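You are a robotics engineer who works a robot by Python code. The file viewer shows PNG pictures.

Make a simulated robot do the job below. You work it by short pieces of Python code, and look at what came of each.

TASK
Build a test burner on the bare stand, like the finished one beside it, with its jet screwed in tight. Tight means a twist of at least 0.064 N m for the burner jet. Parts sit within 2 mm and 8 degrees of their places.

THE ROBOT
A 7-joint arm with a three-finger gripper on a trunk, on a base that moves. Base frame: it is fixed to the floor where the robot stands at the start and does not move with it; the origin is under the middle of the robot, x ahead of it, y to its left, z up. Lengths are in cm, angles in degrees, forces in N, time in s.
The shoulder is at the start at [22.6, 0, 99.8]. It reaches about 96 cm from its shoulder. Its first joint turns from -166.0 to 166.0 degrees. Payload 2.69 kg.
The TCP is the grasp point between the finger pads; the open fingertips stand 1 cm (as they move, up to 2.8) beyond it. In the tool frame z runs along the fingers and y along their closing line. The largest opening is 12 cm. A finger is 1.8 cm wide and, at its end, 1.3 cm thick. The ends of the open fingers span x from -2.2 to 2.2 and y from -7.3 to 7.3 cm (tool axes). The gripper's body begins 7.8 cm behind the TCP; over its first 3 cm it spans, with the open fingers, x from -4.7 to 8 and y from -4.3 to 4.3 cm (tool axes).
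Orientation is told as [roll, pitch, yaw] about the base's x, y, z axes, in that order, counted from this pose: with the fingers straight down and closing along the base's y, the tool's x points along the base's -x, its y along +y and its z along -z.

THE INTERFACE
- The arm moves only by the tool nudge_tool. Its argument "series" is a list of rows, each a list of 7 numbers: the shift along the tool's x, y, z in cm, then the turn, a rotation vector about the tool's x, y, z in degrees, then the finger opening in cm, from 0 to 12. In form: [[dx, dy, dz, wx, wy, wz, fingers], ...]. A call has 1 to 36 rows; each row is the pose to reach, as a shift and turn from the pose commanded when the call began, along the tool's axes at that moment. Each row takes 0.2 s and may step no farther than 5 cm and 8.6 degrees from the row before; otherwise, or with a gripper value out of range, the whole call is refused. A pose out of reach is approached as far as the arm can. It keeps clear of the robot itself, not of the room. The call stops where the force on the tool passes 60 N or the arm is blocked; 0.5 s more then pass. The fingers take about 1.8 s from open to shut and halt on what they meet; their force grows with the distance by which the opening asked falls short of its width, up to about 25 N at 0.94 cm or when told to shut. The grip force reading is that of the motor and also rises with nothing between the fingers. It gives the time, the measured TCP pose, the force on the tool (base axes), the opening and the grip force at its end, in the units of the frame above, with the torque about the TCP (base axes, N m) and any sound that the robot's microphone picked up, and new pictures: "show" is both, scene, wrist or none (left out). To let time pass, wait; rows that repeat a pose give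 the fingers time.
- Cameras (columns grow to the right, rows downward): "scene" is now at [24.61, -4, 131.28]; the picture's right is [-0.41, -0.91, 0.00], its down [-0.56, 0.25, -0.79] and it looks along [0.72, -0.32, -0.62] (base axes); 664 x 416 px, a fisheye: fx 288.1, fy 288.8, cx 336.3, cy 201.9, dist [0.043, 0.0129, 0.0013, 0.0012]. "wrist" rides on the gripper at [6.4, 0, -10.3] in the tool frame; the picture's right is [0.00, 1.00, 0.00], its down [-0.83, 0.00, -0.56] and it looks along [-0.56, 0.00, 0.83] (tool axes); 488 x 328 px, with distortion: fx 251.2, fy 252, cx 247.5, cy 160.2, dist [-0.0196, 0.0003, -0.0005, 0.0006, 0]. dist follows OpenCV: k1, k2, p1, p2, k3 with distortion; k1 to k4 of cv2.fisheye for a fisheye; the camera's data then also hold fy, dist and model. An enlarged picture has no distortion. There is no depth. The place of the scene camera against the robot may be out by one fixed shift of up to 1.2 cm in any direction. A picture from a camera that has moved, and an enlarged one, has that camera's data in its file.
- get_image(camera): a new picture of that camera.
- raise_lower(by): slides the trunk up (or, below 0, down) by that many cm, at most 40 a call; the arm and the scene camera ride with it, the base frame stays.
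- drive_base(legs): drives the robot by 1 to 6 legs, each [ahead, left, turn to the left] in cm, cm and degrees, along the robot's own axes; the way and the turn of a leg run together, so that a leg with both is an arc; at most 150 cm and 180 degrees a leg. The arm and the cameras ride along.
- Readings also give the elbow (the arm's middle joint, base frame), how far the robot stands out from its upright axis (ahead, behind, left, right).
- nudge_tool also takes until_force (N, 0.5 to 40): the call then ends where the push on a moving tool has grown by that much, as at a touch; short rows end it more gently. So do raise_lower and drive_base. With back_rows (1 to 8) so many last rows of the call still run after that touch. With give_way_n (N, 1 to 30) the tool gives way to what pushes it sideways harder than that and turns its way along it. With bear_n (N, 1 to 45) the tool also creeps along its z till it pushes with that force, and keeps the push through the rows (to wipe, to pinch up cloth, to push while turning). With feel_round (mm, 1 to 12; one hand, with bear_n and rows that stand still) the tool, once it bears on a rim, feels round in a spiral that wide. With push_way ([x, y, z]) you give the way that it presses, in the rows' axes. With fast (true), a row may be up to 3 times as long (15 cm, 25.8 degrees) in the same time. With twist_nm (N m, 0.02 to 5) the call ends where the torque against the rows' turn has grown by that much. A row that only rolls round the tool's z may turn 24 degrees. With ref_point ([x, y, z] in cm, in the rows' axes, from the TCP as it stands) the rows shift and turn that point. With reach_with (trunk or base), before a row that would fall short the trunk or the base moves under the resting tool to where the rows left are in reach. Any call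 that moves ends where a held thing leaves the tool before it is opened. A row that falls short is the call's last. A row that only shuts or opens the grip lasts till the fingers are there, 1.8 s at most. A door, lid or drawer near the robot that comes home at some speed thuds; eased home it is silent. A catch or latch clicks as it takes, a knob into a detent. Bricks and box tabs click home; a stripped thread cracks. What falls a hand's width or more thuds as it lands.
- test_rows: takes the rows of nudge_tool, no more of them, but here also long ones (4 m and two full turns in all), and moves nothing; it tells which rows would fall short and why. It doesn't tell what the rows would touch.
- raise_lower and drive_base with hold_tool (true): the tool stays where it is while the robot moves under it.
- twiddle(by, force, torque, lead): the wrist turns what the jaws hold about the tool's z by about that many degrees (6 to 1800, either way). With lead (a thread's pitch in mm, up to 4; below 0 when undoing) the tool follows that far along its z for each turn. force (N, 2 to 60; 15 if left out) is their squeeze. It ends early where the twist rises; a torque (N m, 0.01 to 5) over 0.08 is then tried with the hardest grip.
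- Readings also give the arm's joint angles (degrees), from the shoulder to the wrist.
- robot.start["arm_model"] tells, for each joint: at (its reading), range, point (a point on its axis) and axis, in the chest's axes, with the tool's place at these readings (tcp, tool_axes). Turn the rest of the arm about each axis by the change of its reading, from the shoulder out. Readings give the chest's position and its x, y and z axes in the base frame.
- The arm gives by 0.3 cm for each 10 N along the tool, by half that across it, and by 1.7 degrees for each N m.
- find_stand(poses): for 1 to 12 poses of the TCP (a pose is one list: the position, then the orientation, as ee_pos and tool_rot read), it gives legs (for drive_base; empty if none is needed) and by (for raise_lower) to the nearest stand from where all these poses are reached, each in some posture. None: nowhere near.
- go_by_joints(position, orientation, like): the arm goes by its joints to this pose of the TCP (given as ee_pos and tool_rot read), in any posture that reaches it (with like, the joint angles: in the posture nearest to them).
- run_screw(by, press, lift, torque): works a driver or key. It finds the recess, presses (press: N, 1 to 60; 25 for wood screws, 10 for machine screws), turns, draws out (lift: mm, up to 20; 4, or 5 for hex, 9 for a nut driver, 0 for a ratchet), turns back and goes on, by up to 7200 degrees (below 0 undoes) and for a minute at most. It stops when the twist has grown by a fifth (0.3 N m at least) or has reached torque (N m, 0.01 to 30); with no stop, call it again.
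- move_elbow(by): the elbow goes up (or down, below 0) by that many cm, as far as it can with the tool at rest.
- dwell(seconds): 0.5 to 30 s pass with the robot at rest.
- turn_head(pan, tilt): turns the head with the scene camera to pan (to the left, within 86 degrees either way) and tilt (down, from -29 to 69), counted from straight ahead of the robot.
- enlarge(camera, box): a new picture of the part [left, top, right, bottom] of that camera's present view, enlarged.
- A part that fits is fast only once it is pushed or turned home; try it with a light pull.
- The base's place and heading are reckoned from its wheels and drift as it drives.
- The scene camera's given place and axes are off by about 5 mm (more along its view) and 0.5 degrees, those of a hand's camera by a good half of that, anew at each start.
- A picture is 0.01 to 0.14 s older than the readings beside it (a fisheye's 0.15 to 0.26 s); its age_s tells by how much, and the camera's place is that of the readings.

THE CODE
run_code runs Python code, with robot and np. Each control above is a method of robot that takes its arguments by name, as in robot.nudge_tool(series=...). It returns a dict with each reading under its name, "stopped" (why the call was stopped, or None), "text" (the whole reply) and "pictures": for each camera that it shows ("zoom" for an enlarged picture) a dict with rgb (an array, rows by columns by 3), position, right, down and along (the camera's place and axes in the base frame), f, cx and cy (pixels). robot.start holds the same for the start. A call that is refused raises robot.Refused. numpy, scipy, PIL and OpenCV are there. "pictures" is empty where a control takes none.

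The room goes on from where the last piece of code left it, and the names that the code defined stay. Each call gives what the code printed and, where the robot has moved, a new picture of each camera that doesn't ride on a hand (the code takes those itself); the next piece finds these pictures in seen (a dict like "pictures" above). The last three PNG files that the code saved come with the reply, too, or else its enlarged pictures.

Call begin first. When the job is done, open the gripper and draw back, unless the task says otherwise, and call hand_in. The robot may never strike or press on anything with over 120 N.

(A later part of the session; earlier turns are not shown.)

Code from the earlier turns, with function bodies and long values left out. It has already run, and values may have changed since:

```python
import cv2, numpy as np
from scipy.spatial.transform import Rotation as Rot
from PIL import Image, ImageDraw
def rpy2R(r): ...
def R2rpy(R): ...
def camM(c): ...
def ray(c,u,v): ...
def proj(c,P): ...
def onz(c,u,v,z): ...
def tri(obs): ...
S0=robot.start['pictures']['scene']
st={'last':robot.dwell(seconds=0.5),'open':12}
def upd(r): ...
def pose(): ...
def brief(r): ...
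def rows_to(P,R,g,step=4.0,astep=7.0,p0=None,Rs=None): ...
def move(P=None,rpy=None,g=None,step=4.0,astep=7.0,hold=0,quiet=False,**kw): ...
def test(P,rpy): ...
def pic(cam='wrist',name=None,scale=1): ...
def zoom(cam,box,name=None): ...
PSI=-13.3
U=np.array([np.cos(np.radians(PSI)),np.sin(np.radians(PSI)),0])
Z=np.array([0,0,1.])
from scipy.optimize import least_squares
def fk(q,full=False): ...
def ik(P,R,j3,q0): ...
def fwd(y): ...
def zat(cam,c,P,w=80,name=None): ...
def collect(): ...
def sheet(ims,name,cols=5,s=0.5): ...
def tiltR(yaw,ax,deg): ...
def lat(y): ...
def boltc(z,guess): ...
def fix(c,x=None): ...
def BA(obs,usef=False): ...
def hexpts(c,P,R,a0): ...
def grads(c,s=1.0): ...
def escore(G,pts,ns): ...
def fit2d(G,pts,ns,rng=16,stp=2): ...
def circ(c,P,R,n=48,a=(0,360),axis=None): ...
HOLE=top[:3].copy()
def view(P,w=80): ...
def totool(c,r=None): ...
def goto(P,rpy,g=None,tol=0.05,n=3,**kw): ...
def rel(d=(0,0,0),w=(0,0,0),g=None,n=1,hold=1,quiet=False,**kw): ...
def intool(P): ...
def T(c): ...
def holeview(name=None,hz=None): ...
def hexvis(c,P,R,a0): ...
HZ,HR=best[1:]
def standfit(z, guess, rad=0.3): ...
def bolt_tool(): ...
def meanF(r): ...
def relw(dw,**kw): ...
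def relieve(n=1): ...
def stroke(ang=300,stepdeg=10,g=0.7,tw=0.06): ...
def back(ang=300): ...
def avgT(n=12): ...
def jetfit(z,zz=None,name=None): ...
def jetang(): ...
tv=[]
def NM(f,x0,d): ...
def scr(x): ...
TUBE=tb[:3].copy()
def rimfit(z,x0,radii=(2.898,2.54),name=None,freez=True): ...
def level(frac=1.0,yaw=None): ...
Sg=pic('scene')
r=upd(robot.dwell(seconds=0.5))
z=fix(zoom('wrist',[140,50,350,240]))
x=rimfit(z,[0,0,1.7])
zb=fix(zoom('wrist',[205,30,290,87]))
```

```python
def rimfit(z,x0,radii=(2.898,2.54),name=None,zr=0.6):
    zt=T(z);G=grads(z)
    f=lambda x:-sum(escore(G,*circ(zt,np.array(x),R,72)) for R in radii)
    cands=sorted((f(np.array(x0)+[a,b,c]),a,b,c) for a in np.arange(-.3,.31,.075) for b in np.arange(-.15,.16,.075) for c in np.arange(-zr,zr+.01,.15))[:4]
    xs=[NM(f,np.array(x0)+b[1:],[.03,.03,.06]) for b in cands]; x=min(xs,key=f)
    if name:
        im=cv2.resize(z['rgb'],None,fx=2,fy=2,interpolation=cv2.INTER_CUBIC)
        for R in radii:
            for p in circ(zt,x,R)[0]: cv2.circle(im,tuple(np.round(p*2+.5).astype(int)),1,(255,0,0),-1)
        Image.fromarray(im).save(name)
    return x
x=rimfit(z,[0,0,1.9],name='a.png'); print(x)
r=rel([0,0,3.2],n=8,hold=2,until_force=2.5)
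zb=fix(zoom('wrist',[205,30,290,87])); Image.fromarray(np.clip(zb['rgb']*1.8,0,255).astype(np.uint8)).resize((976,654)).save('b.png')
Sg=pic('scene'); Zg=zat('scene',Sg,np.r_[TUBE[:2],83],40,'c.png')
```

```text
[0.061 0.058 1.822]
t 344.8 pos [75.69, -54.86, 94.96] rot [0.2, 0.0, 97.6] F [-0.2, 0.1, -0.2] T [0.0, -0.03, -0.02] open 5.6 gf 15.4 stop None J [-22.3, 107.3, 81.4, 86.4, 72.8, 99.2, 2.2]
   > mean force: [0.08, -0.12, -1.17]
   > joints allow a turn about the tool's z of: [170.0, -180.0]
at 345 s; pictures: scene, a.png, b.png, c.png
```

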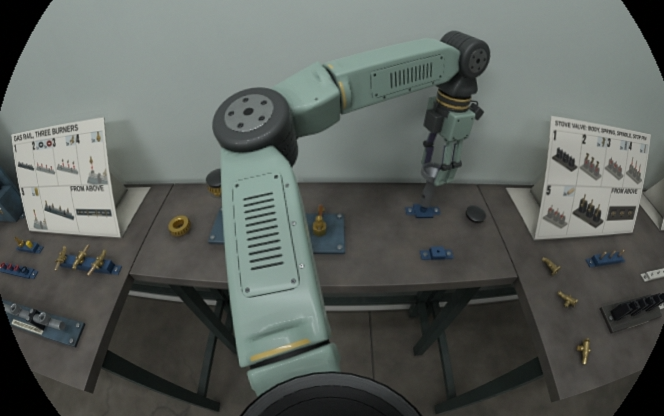

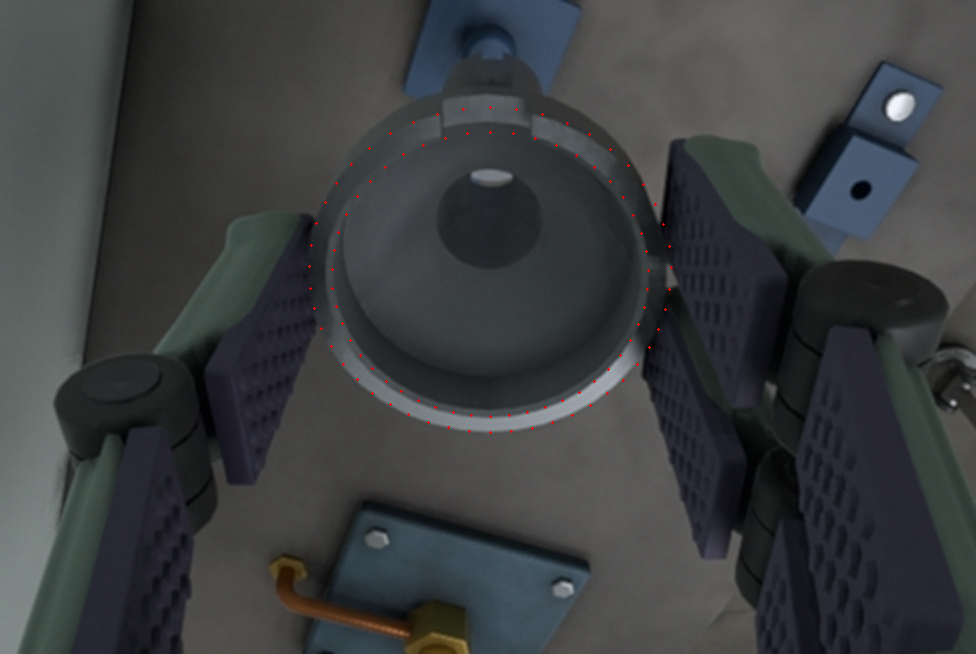

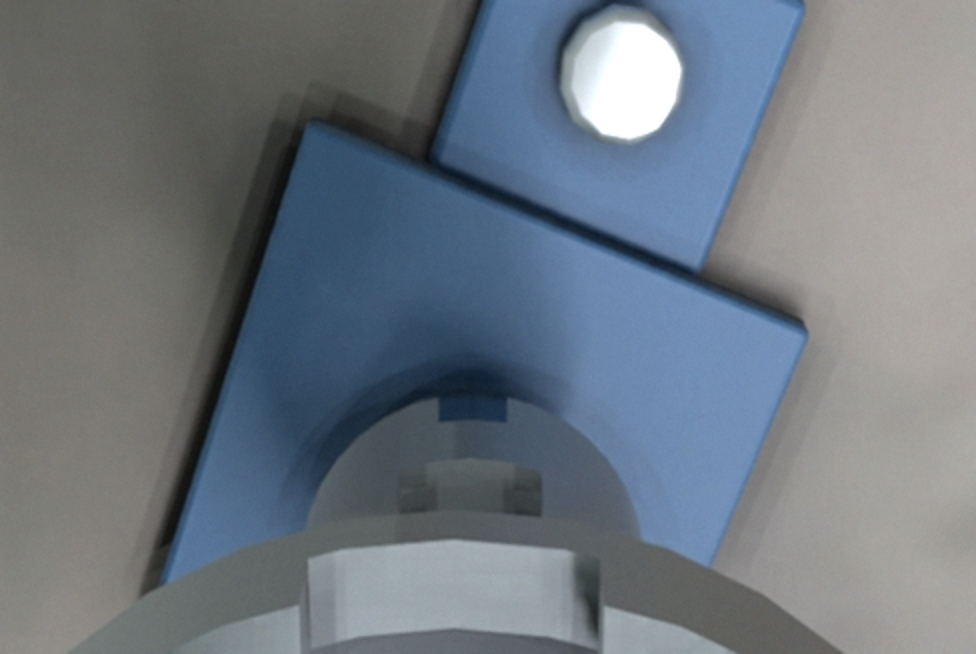

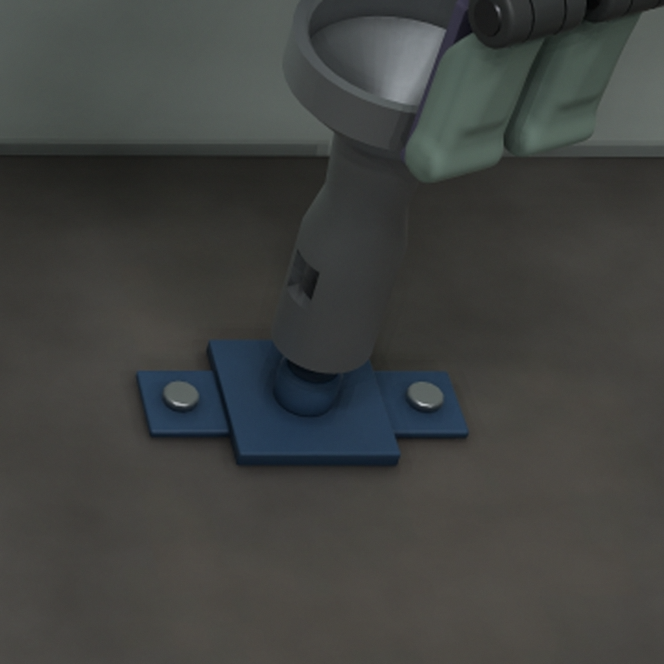

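```python
r=rel([0,0,2.9],n=18,hold=2,until_force=3)
z=fix(zoom('wrist',[140,50,350,240])); x=rimfit(z,[0,0,1.6],name='a.png'); print(x)
Sg=pic('scene'); Zg=zat('scene',Sg,np.r_[TUBE[:2],85],60,'c.png')
```

```text
t 348.8 pos [75.61, -54.88, 92.72] rot [0.2, 0.1, 97.6] F [-0.4, -0.9, 0.2] T [0.01, -0.03, -0.04] open 5.6 gf 15.3 stop stopped in row 17: the force on the tool changed by as much as was asked; the commanded pose now lies on the row's line, as far along as the tool got J [-22.7, 105.7, 82.9, 88.1, 74.2, 97.3, 1.6]
   > joints allow a turn about the tool's z of: [170.0, -180.0]
   > stopped in row 17: the force on the tool changed by as much as was asked; the commanded pose now lies on the row's line, as far along as the tool got
[0.036 0.048 1.865]
at 349 s; pictures: scene, a.png, c.png
```

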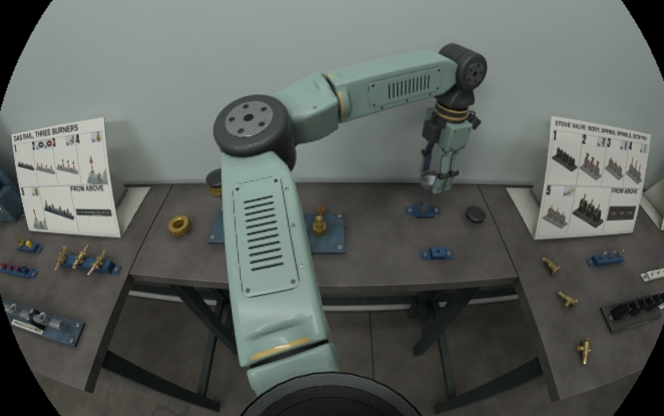

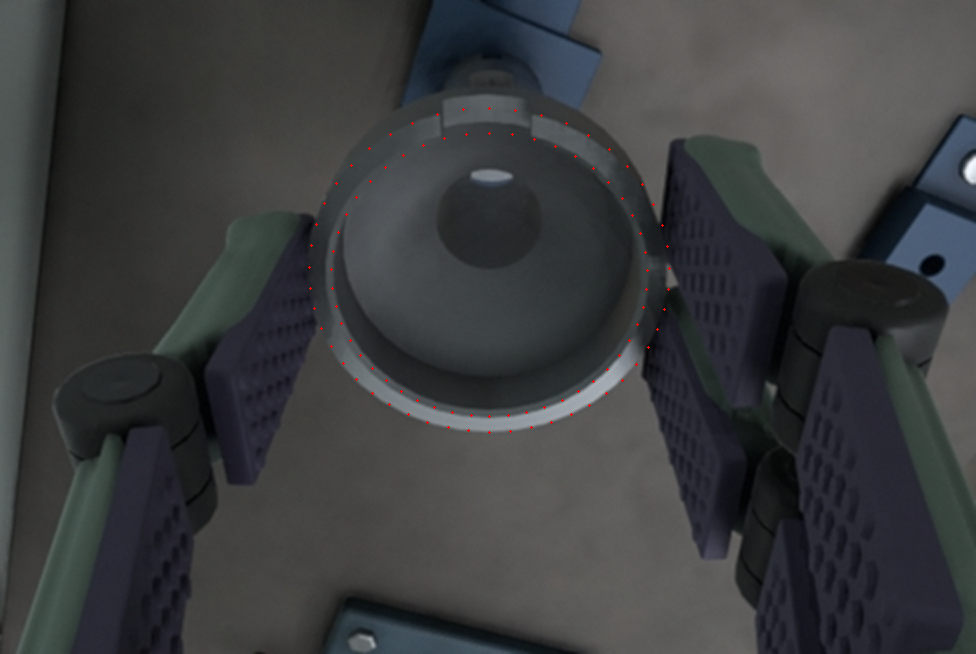

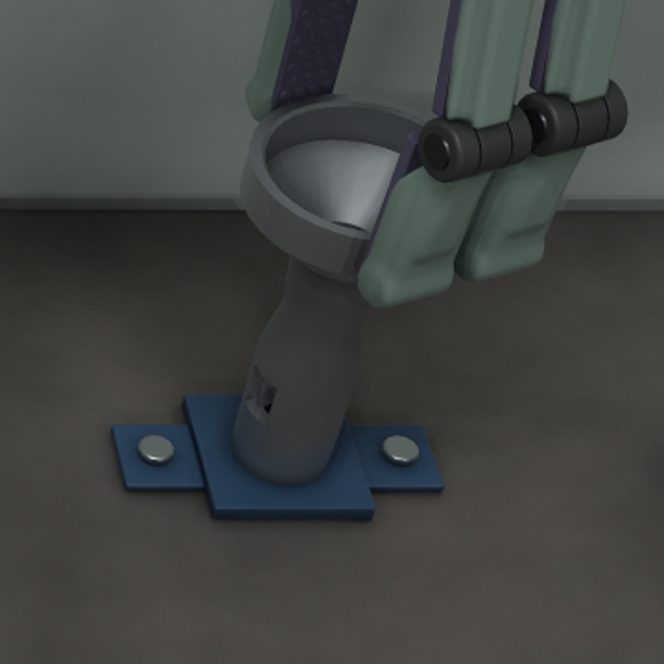

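```python
rel(g=7,hold=2,quiet=True)
rel([0,0,1.6],n=4,hold=2,quiet=True,until_force=4)
def rim(z0,name=None,zr=0.45):
    z=fix(zoom('wrist',[140,50,350,240])); return rimfit(z,[0,0,z0],name=name,zr=zr)
x=rim(0.3);print(x)
rel([x[0],x[1]-0.03,0],hold=2,quiet=True)
rel(g=4.4,hold=5)
x=rim(0.3,'a.png');print(x)
for i in range(3):
    r=rel([0,0,-0.3],n=2,hold=4); x=rim(x[2]+0.1,'b.png');print(x)
```

```text
[0.024 0.095 0.247]
t 353.6 pos [75.56, -54.98, 90.99] rot [0.2, 0.0, 97.6] F [-0.3, 0.1, 0.5] T [0.04, 0.01, 0.02] open 5.7 gf 25.2 stop None J [-22.9, 104.6, 83.9, 89.3, 75.2, 96.0, 1.1]
   > mean force: [-0.26, -0.16, 0.25]
   > joints allow a turn about the tool's z of: [170.0, -180.0]
[0.06  0.025 0.202]
t 354.9 pos [75.54, -54.98, 91.19] rot [0.2, 0.0, 97.6] F [-0.1, -0.1, -1.0] T [0.01, 0.0, -0.03] open 5.7 gf 24.9 stop None J [-22.9, 104.8, 83.7, 89.2, 75.0, 96.2, 1.1]
   > mean force: [-0.17, 0.06, -0.59]
   > joints allow a turn about the tool's z of: [170.0, -180.0]
[0.061 0.025 0.2  ]
t 356.2 pos [75.73, -54.89, 91.6] rot [0.2, 0.0, 97.6] F [0.2, -0.4, -1.5] T [0.0, 0.03, -0.01] open 5.7 gf 24.4 stop None J [-22.9, 105.0, 83.5, 89.0, 74.8, 96.5, 1.2]
   > mean force: [0.23, 0.06, -0.94]
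   > joints allow a turn about the tool's z of: [170.0, -180.0]
[0.012 0.064 0.273]
t 357.5 pos [75.59, -54.8, 91.86] rot [0.2, 0.0, 97.6] F [1.0, -0.1, -0.7] T [-0.01, -0.03, -0.01] open 5.7 gf 24.8 stop None J [-22.8, 105.2, 83.4, 88.8, 74.7, 96.7, 1.3]
   > mean force: [0.0, 0.1, -0.96]
   > joints allow a turn about the tool's z of: [170.0, -180.0]
[0.014 0.063 0.271]
at 358 s; pictures: scene, a.png, b.png
```

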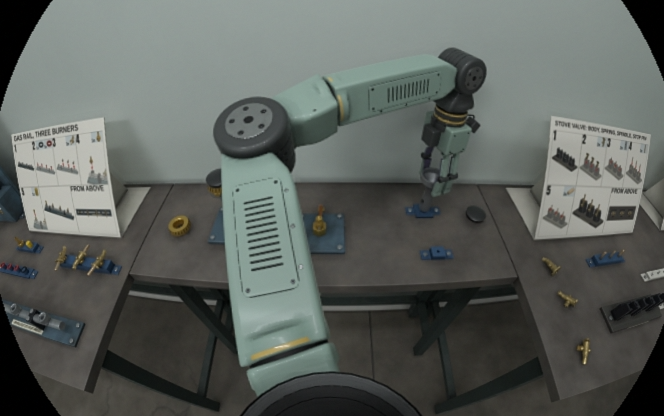

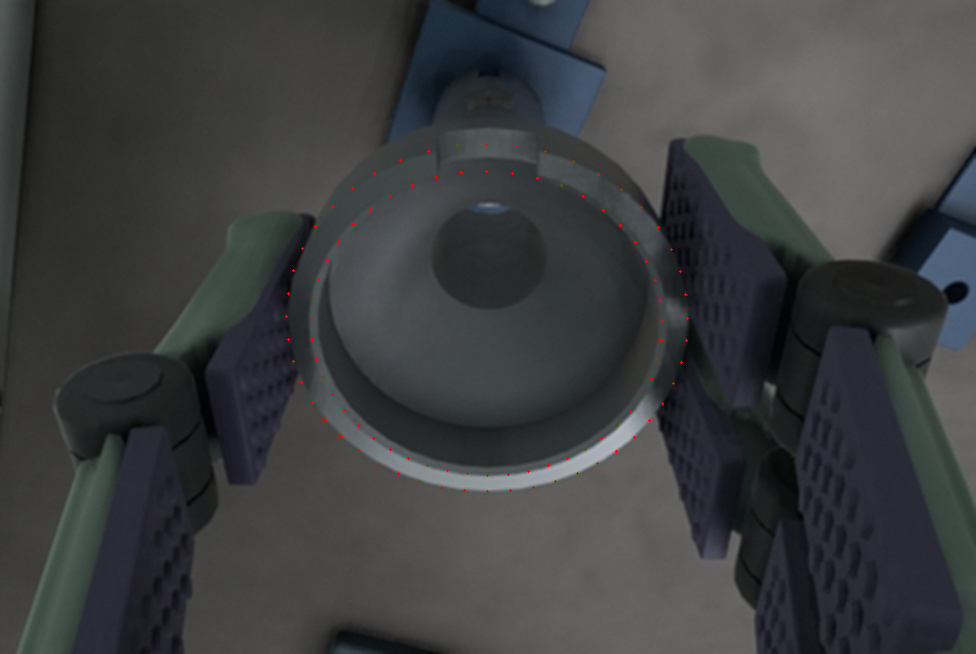

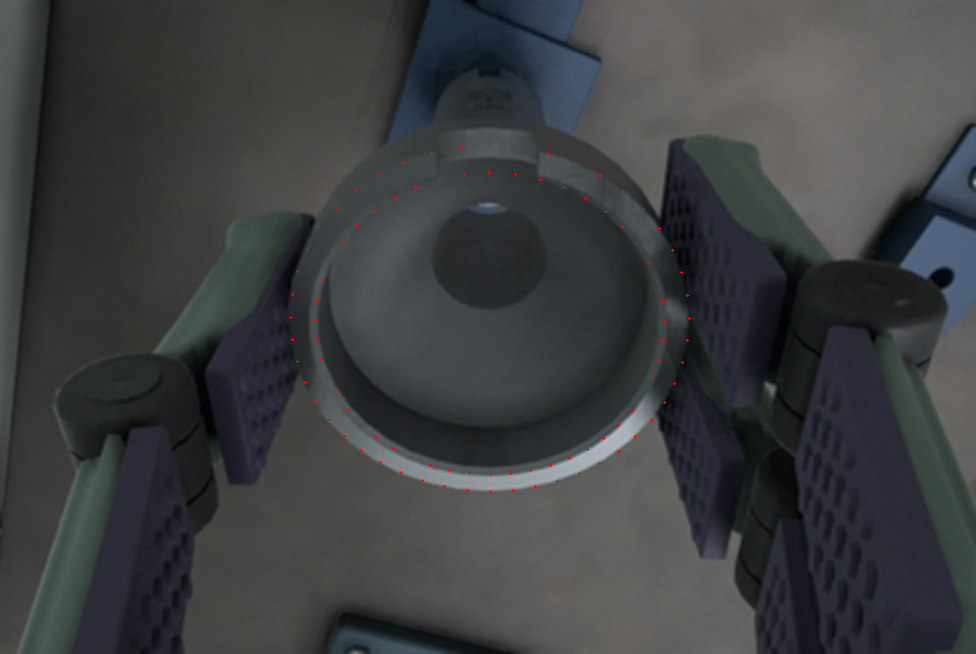

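```python
r=rel([0,0,-2],n=6,hold=1); print(rim(0.3))
r=rel([0,0,-5.5],n=6,hold=1); print(rim(0.3))
move(np.r_[HOLE[:2],99.4],[0,0,PSI],step=1.5,astep=5,hold=3)
print(rim(0.3,'a.png'))
def bright(z,name,k=1.6,s=2):
    im=np.clip(z['rgb']*k,0,255).astype(np.uint8); Image.fromarray(cv2.resize(im,None,fx=s,fy=s,interpolation=cv2.INTER_CUBIC)).save(name)
zb=fix(zoom('wrist',[205,45,290,102])); bright(zb,'b.png')
Sg=pic('scene'); Zg=zat('scene',Sg,np.r_[HOLE[:2],88],60,'c.png')
```

```text
t 359.0 pos [75.62, -54.94, 93.87] rot [0.2, 0.1, 97.6] F [0.5, -0.1, -1.5] T [0.01, 0.0, 0.01] open 5.7 gf 24.8 stop None J [-22.6, 106.7, 82.1, 87.4, 73.3, 98.2, 1.8]
   > joints allow a turn about the tool's z of: [170.0, -180.0]
[0.049 0.021 0.216]
t 360.6 pos [75.61, -54.96, 99.35] rot [0.2, 0.0, 97.6] F [-0.6, 0.0, -0.9] T [-0.03, 0.02, 0.01] open 5.7 gf 24.9 stop None J [-21.2, 110.7, 79.1, 82.4, 70.1, 102.8, 3.6]
   > joints allow a turn about the tool's z of: [170.0, -180.0]
[0.062 0.025 0.199]
t 365.8 pos [74.12, -28.89, 99.36] rot [-0.1, -0.1, -13.0] F [-0.4, 0.4, -1.2] T [0.02, 0.0, 0.03] open 5.7 gf 25.0 stop None J [-62.4, 107.0, 67.7, 108.0, 66.3, 104.5, 127.6]
   > mean force: [-0.34, 0.53, -0.88]
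   > joints allow a turn about the tool's z of: [40.0, -90.0]
[0.051 0.038 0.207]
at 366 s; pictures: scene, a.png, b.png, c.png
```

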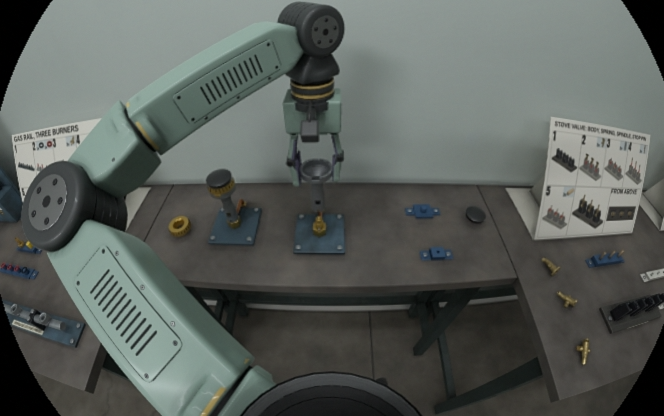

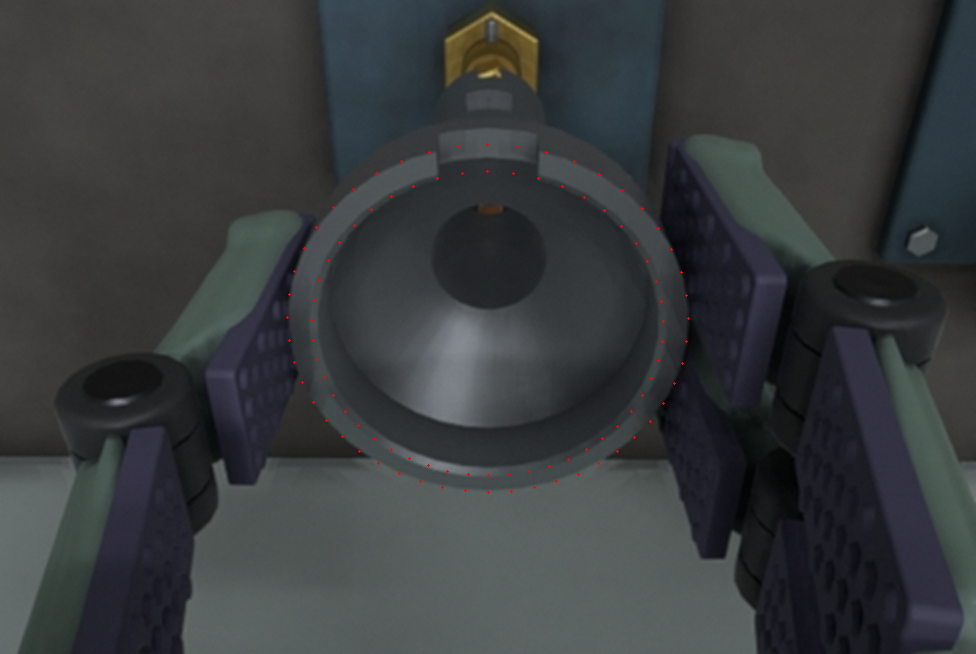

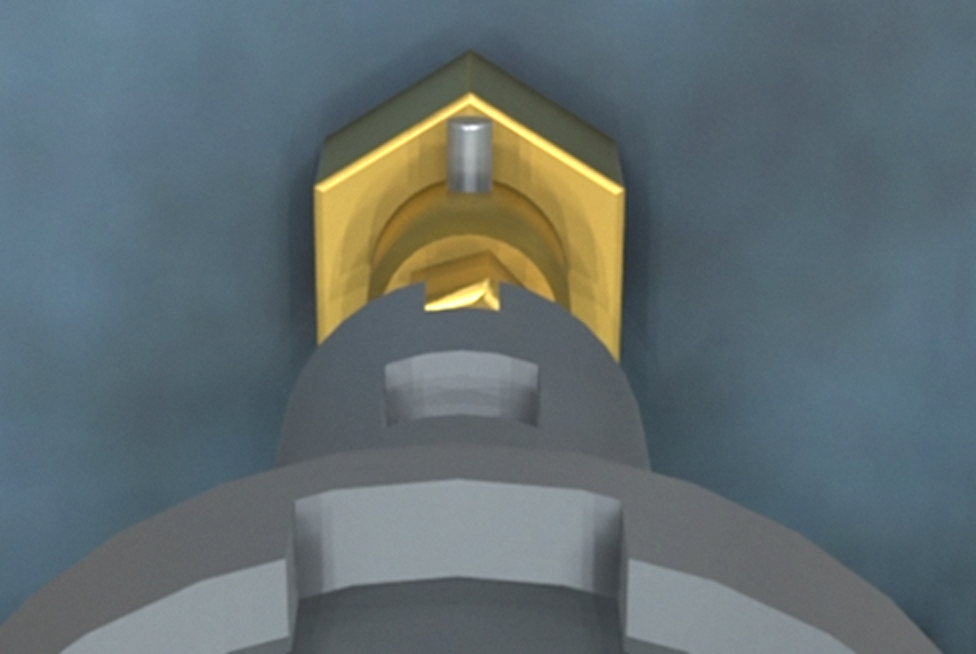

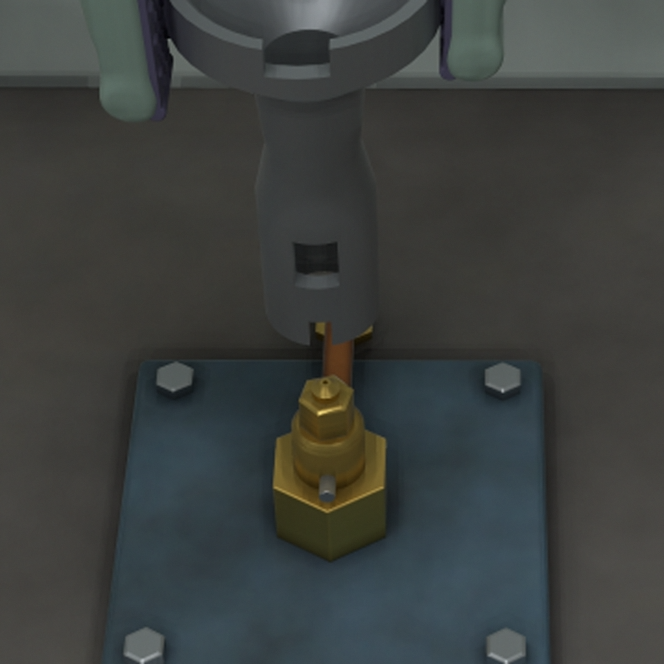

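```python
zt=T(zb)
def P2(u,v,z): return onz(zt,(u-.5)/2,(v-.5)/2,z)
a,b=P2(424,283,10.4),P2(500,283,10.4);print('slot',a,b)
print('outline',[P2(u,v,10.4) for u,v in[(380,298),(320,343),(553,302),(605,345)]])
pts=np.array([P2(u,v,10.4)[:2] for u,v in[(424,283),(500,283),(380,298),(350,317),(553,302),(585,326)]])
s=least_squares(lambda x:np.hypot(*(pts-x[:2]).T)-x[2],[0,0,1.3]);print(s.x)
hz=pose()[0][2]-HZ
h=[P2(u,v,hz) for u,v in[(471,93),(315,188),(626,189)]];print(h)
print('notch',P2(288,560,.21),P2(627,560,.21))
print('pin',P2(447,120,hz-.55),P2(493,120,hz-.55),P2(447,192,hz-.45),P2(493,192,hz-.45))
```

```text
slot [ 1.386 -0.268 10.4  ] [ 1.388  0.27  10.4  ]
outline [array([ 1.281, -0.582, 10.4  ]), array([ 0.967, -1.017, 10.4  ]), array([ 1.258,  0.648, 10.4  ]), array([ 0.96 ,  1.025, 10.4  ])]
[0.067 0.007 1.349]
[array([ 1.535,  0.043, 16.44 ]), array([ 0.734, -1.354, 16.44 ]), array([ 0.736,  1.433, 16.44 ])]
notch [ 2.837 -0.603  0.21 ] [2.842 0.699 0.21 ]
pin [ 1.417 -0.163 15.89 ] [ 1.418  0.236 15.89 ] [ 0.801 -0.167 15.99 ] [ 0.802  0.239 15.99 ]
at 366 s; pictures: none, as the robot has not moved
```

```python
r=rel([-0.135,0.04,0],hold=2,quiet=True)
r=rel([0,0,3.7],n=12,hold=3,until_force=2.5)
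zb=fix(zoom('wrist',[205,45,290,102])); bright(zb,'b.png')
zt=T(zb);G=grads(zb);hz=pose()[0][2]-HZ
def standxy(zb,hz):
    zt=T(zb);G=grads(zb)
    def sc(x):
        p,n=hexpts(zt,np.r_[x[:2],hz],HR,x[2]); k=np.r_[0:8,40:48,8:10,38:40]
        return escore(G,p[k],n[k])
    best=max((sc([a,b,0]),a,b) for a in np.arange(-.3,.31,.03) for b in np.arange(-.3,.31,.03))
    return NM(lambda x:-sc(x),[best[1],best[2],0],[.02,.02,1])
print(standxy(zb,hz),hz)
Sg=pic('scene'); Zg=zat('scene',Sg,np.r_[HOLE[:2],85],30,'c.png')
```

```text
t 369.7 pos [74.39, -28.97, 95.64] rot [-0.1, -0.1, -13.0] F [0.2, 0.4, -0.3] T [-0.03, 0.0, -0.02] open 5.7 gf 24.7 stop None J [-62.9, 104.2, 70.9, 111.1, 69.7, 101.8, 126.9]
   > mean force: [0.07, 0.01, -0.79]
   > joints allow a turn about the tool's z of: [50.0, -300.0]
[0.069 0.023 0.082] 12.719999999999885
at 370 s; pictures: scene, b.png, c.png
```

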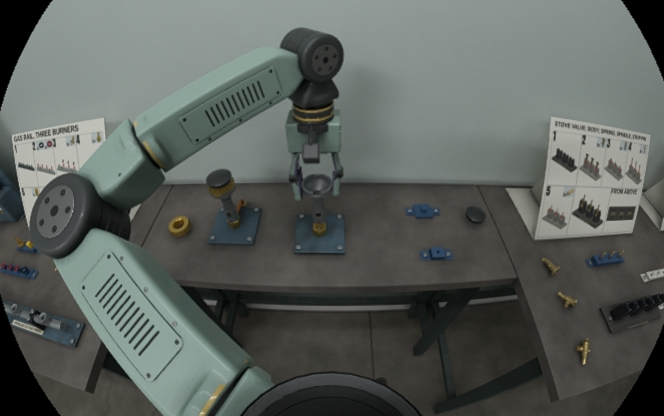

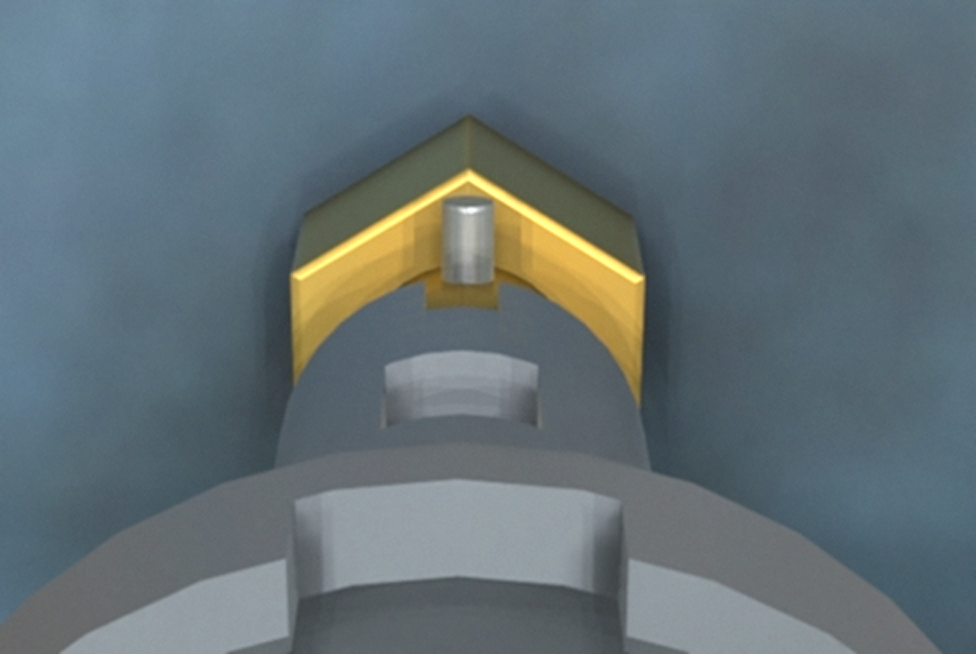

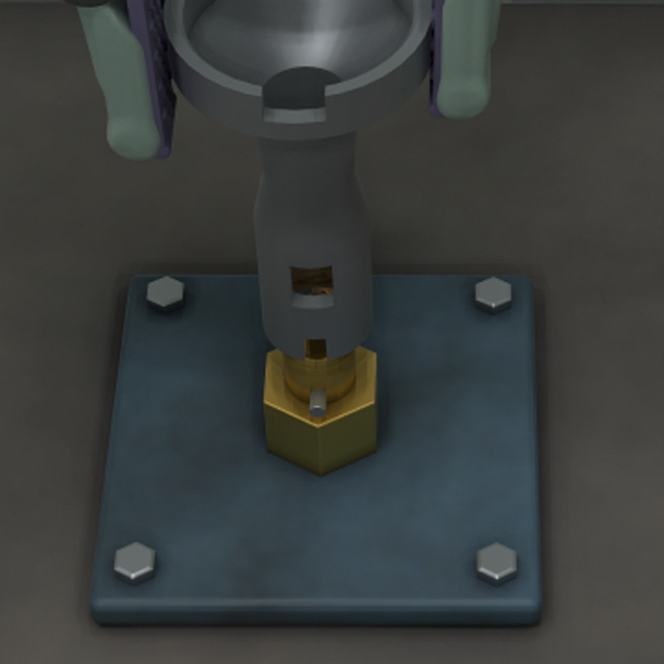

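```python
r=rel([0,0.02,2.8],n=22,hold=2,until_force=4)
r=upd(robot.dwell(seconds=0.8));brief(r)
zb=fix(zoom('wrist',[205,45,290,102])); bright(zb,'b.png'); print(rim(0.2))
Sg=pic('scene'); Zg=zat('scene',Sg,np.r_[HOLE[:2],84],30,'c.png')
```

```text
t 374.4 pos [74.32, -28.87, 93.49] rot [-0.1, -0.2, -13.0] F [-0.4, -1.1, 0.3] T [-0.02, 0.0, 0.04] open 5.7 gf 24.5 stop stopped in row 21: the force on the tool changed by as much as was asked; the commanded pose now lies on the row's line, as far along as the tool got J [-63.5, 103.0, 73.2, 112.8, 71.4, 99.7, 126.7]
   > joints allow a turn about the tool's z of: [50.0, -300.0]
   > stopped in row 21: the force on the tool changed by as much as was asked; the commanded pose now lies on the row's line, as far along as the tool got
t 375.2 pos [74.32, -28.88, 93.49] rot [0.0, -0.2, -13.0] F [0.0, -0.4, 0.2] T [-0.02, 0.01, -0.04] open 5.7 gf 25.4 stop None J [-63.5, 103.0, 73.3, 112.8, 71.4, 99.7, 126.7]
   > mean force: [0.07, -0.35, 0.13]
[0.048 0.045 0.211]
at 375 s; pictures: scene, b.png, c.png
```

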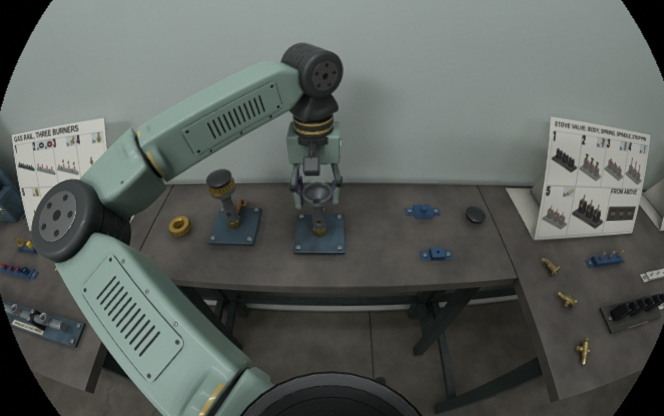

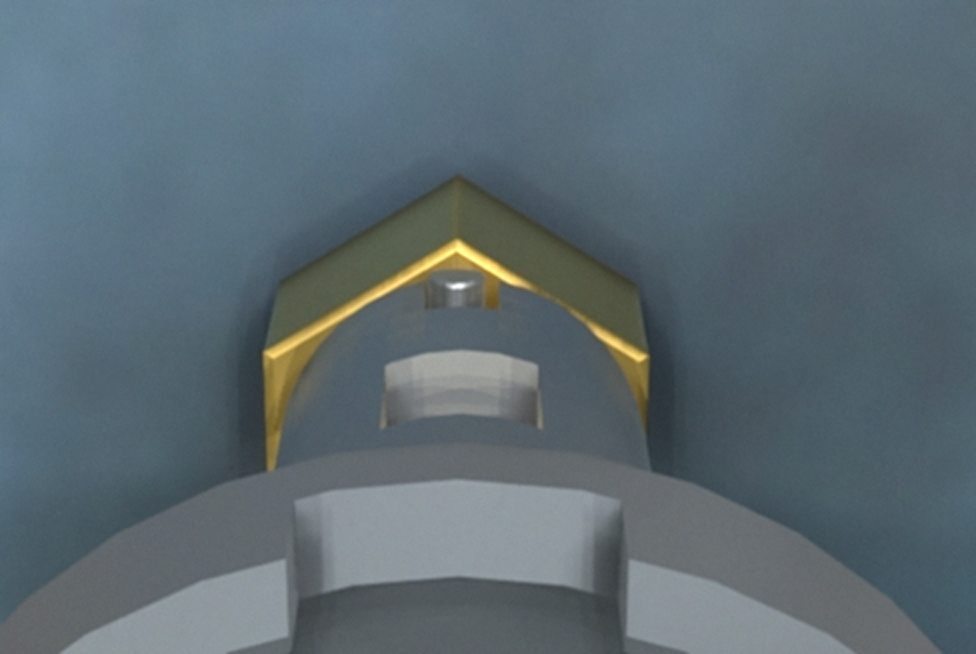

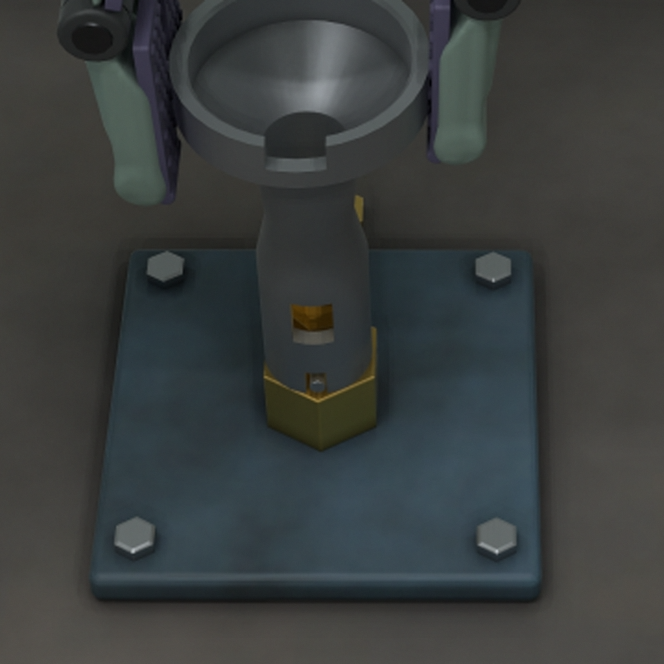

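```python
r=rel([0,-0.02,0.25],n=4,hold=4)
zb=fix(zoom('wrist',[205,45,290,102])); bright(zb,'a.png')
r=rel([0,0,-0.22],n=2,hold=3)
rel(g=8,hold=2,quiet=True)
print(rim(0.2),pose()[0])
rel([0,0,-6],n=5,hold=2)
z=view(np.r_[HOLE[:2],93.2],170); x=rimfit(z,intool(np.r_[HOLE[:2],93.2]),name='b.png'); p,R=pose(); print(x,p+R@x)
Sg=pic('scene'); Zg=zat('scene',Sg,np.r_[HOLE[:2],87],70,'c.png')
```

```text
t 376.9 pos [74.31, -28.88, 93.49] rot [0.0, -0.2, -13.0] F [-0.3, 0.1, 4.1] T [0.04, 0.0, 0.01] open 5.7 gf 25.3 stop None J [-63.4, 103.0, 73.3, 112.8, 71.5, 99.7, 126.7]
   > mean force: [0.45, -0.09, 4.69]
   > joints allow a turn about the tool's z of: [50.0, -300.0]
t 378.0 pos [74.32, -28.88, 93.49] rot [0.0, -0.2, -13.0] F [-0.3, 1.3, -0.7] T [-0.02, -0.02, 0.04] open 5.7 gf 25.0 stop None J [-63.5, 103.0, 73.3, 112.8, 71.4, 99.7, 126.7]
   > mean force: [-0.12, -0.06, 0.24]
   > joints allow a turn about the tool's z of: [50.0, -300.0]
[-0.016  0.005  0.25 ] [ 74.32 -28.88  93.49]
t 380.7 pos [74.42, -28.9, 99.29] rot [-0.1, -0.2, -13.0] F [-0.6, -0.6, 0.3] T [-0.02, -0.01, 0.01] open 7.96 gf 0.0 stop None J [-62.4, 107.1, 68.0, 107.8, 66.4, 104.4, 127.9]
   > mean force: [0.04, 0.3, 0.43]
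   > joints allow a turn about the tool's z of: [40.0, -100.0]
[0.047 0.023 6.119] [ 74.4   -28.872  93.16 ]
at 381 s; pictures: scene, a.png, b.png, c.png
```

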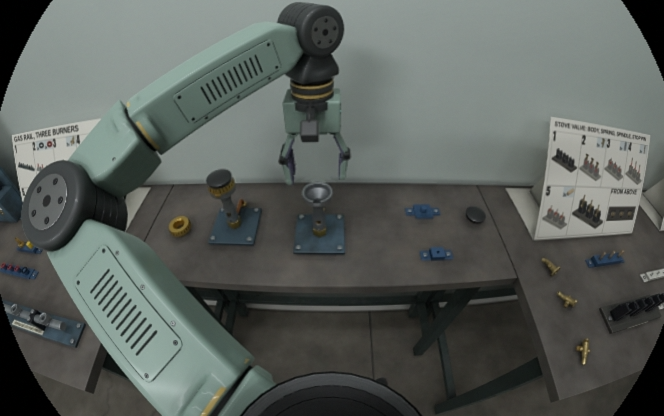

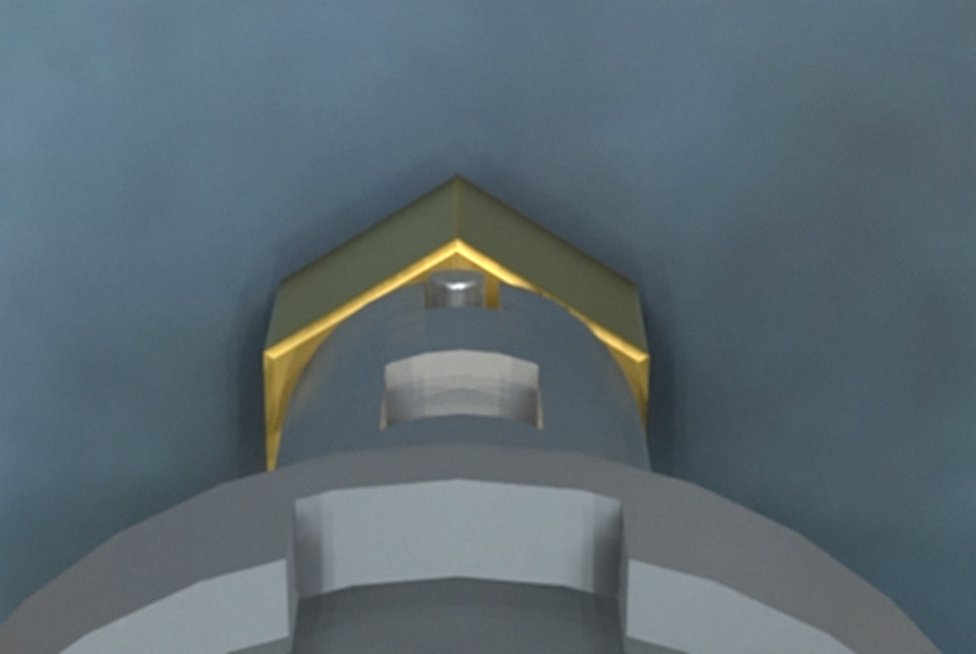

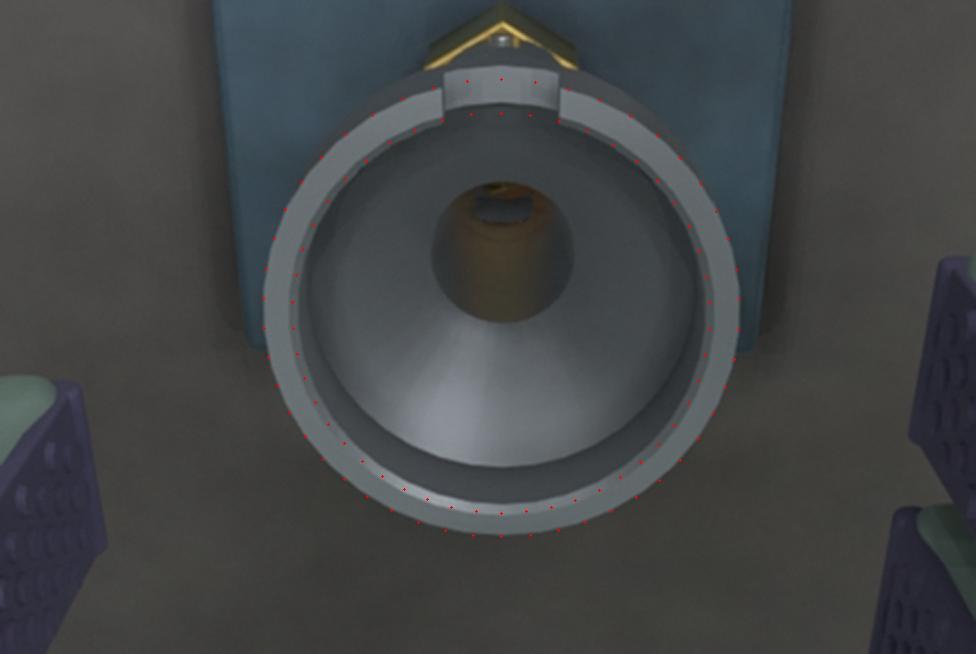

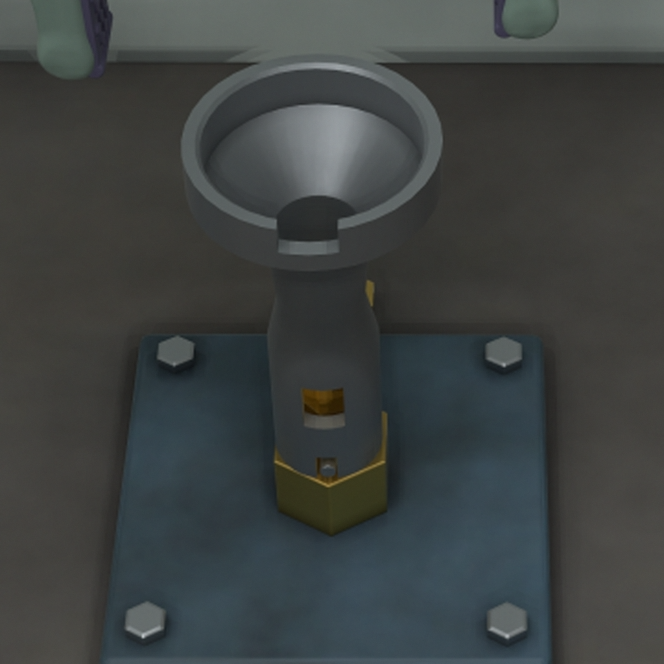

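```python
print('wall U',onz(tv[0],60,270,80)@U,onz(tv[1],40,286,80)@U, 'ring U',np.array([85,5.5,0])@U)
for p in[(152,255),(135,137),(168,210)]: print(onz(S0,*p,80))
RIM=np.array([74.33,-28.93,93.17])
ring0=np.array([84.4,5.5,81.2])
move(np.r_[HOLE[:2],103],[0,0,PSI+90],g=12,quiet=True)
test(np.r_[ring0[:2],102],[0,0,PSI+120])
move(np.r_[ring0[:2],102],[0,0,PSI+120],hold=1)
rv=[view(ring0,120)]; bright(rv[0],'a.png',1)
pic('wrist','w.png',2);
```

```text
wall U 96.69269136939633 96.72234543116754 ring U 81.45493063151793
[83.636 22.486 80.   ]
[177.123  42.84   80.   ]
[102.037  18.503  80.   ]
every row is in reach
t 386.8 pos [84.47, 5.57, 102.16] rot [0.3, -0.1, 106.9] F [0.2, 0.4, -0.1] T [0.0, 0.0, -0.03] open 11.95 gf 0.2 stop None J [-76.3, 111.2, 80.4, 64.5, 74.2, 107.5, 67.5]
   > joints allow a turn about the tool's z of: [100.0, -100.0]
at 387 s; pictures: scene, a.png, w.png
```

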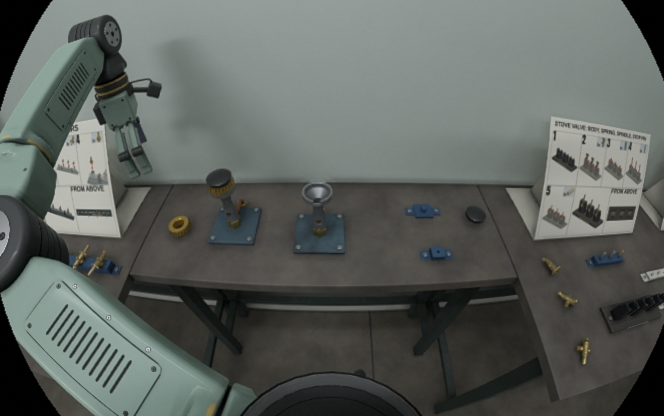

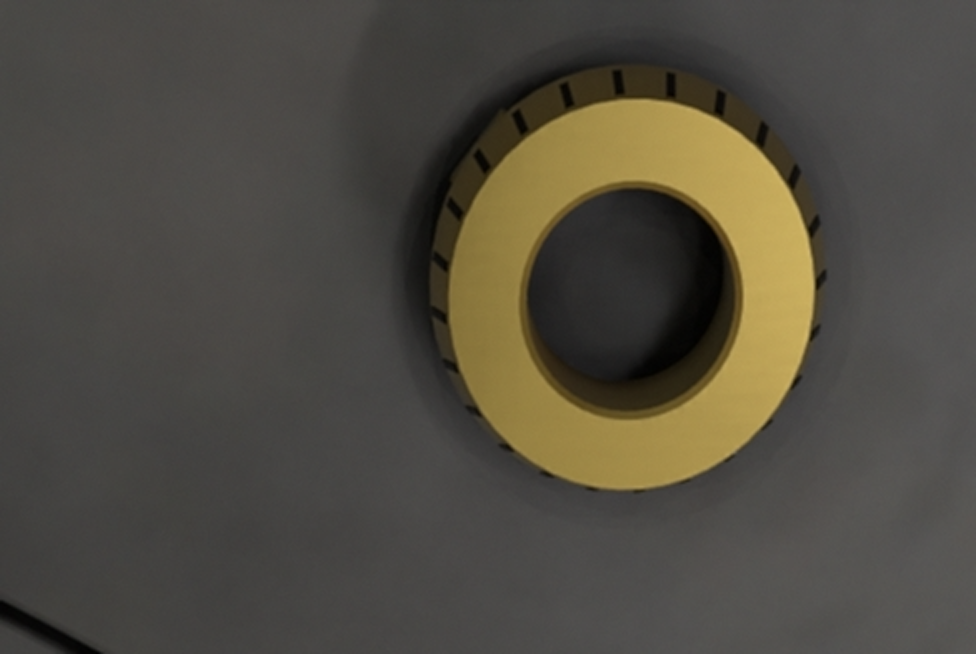

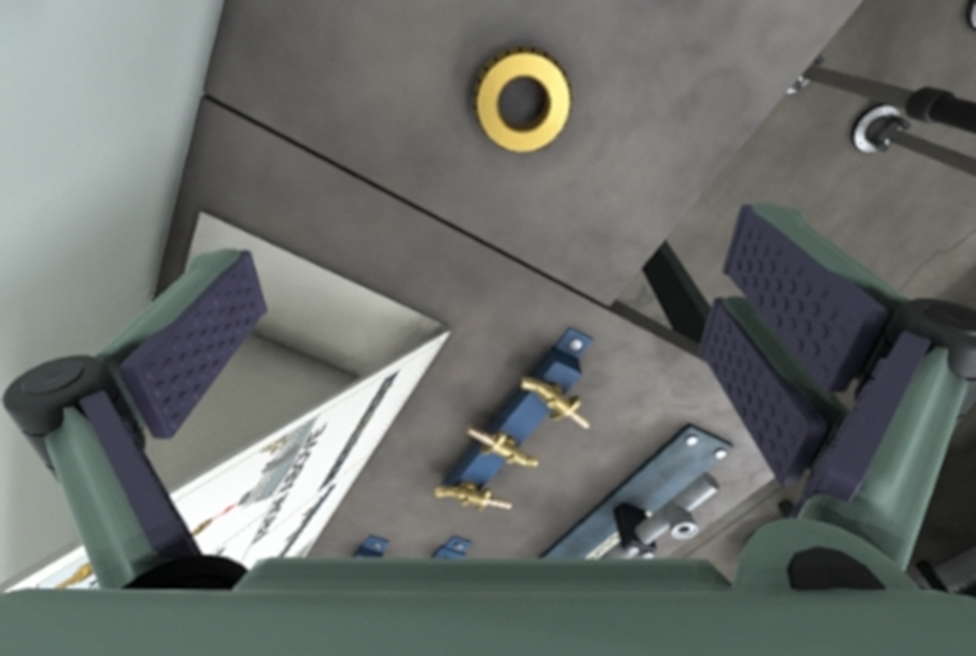

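```python
rc=onz(rv[0],631/2,296/2,81.8); print(rc,rc@U)
ring0=rc.copy()
for dy,off,z in [(170,2.5,94),(170,2.5,86.5),(210,1.5,88),(130,0,90)]:
    y=PSI+dy
    r=move(ring0*[1,1,0]-off*fwd(y)+z*Z,[0,0,y],quiet=True,until_force=8)
    if r['stopped'] or 'out of reach' in r['text']: brief(r);break
    rv.append(view(ring0-0.6*Z,140)); print(st['last']['ee_pos'],st['last']['joint angles'])
sheet([np.clip(z['rgb']*1.3,0,255).astype(np.uint8) for z in rv[1:]],'a.png',cols=2,s=1.5)
```

```text
[82.55   4.325 81.8  ] 79.34072013100688
[84.87, 3.31, 93.87] [-79.2, 107.7, 86.4, 76.0, 73.5, 97.4, 11.6]
[84.84, 3.36, 86.7] [-80.4, 102.6, 90.4, 80.7, 77.5, 91.5, 9.7]
[83.98, 4.75, 87.97] [-82.0, 105.6, 92.0, 80.4, 74.4, 90.6, -28.2]
[82.62, 4.24, 89.85] [-83.9, 103.1, 85.6, 82.9, 77.3, 96.0, 49.5]
at 401 s; pictures: scene, a.png
```

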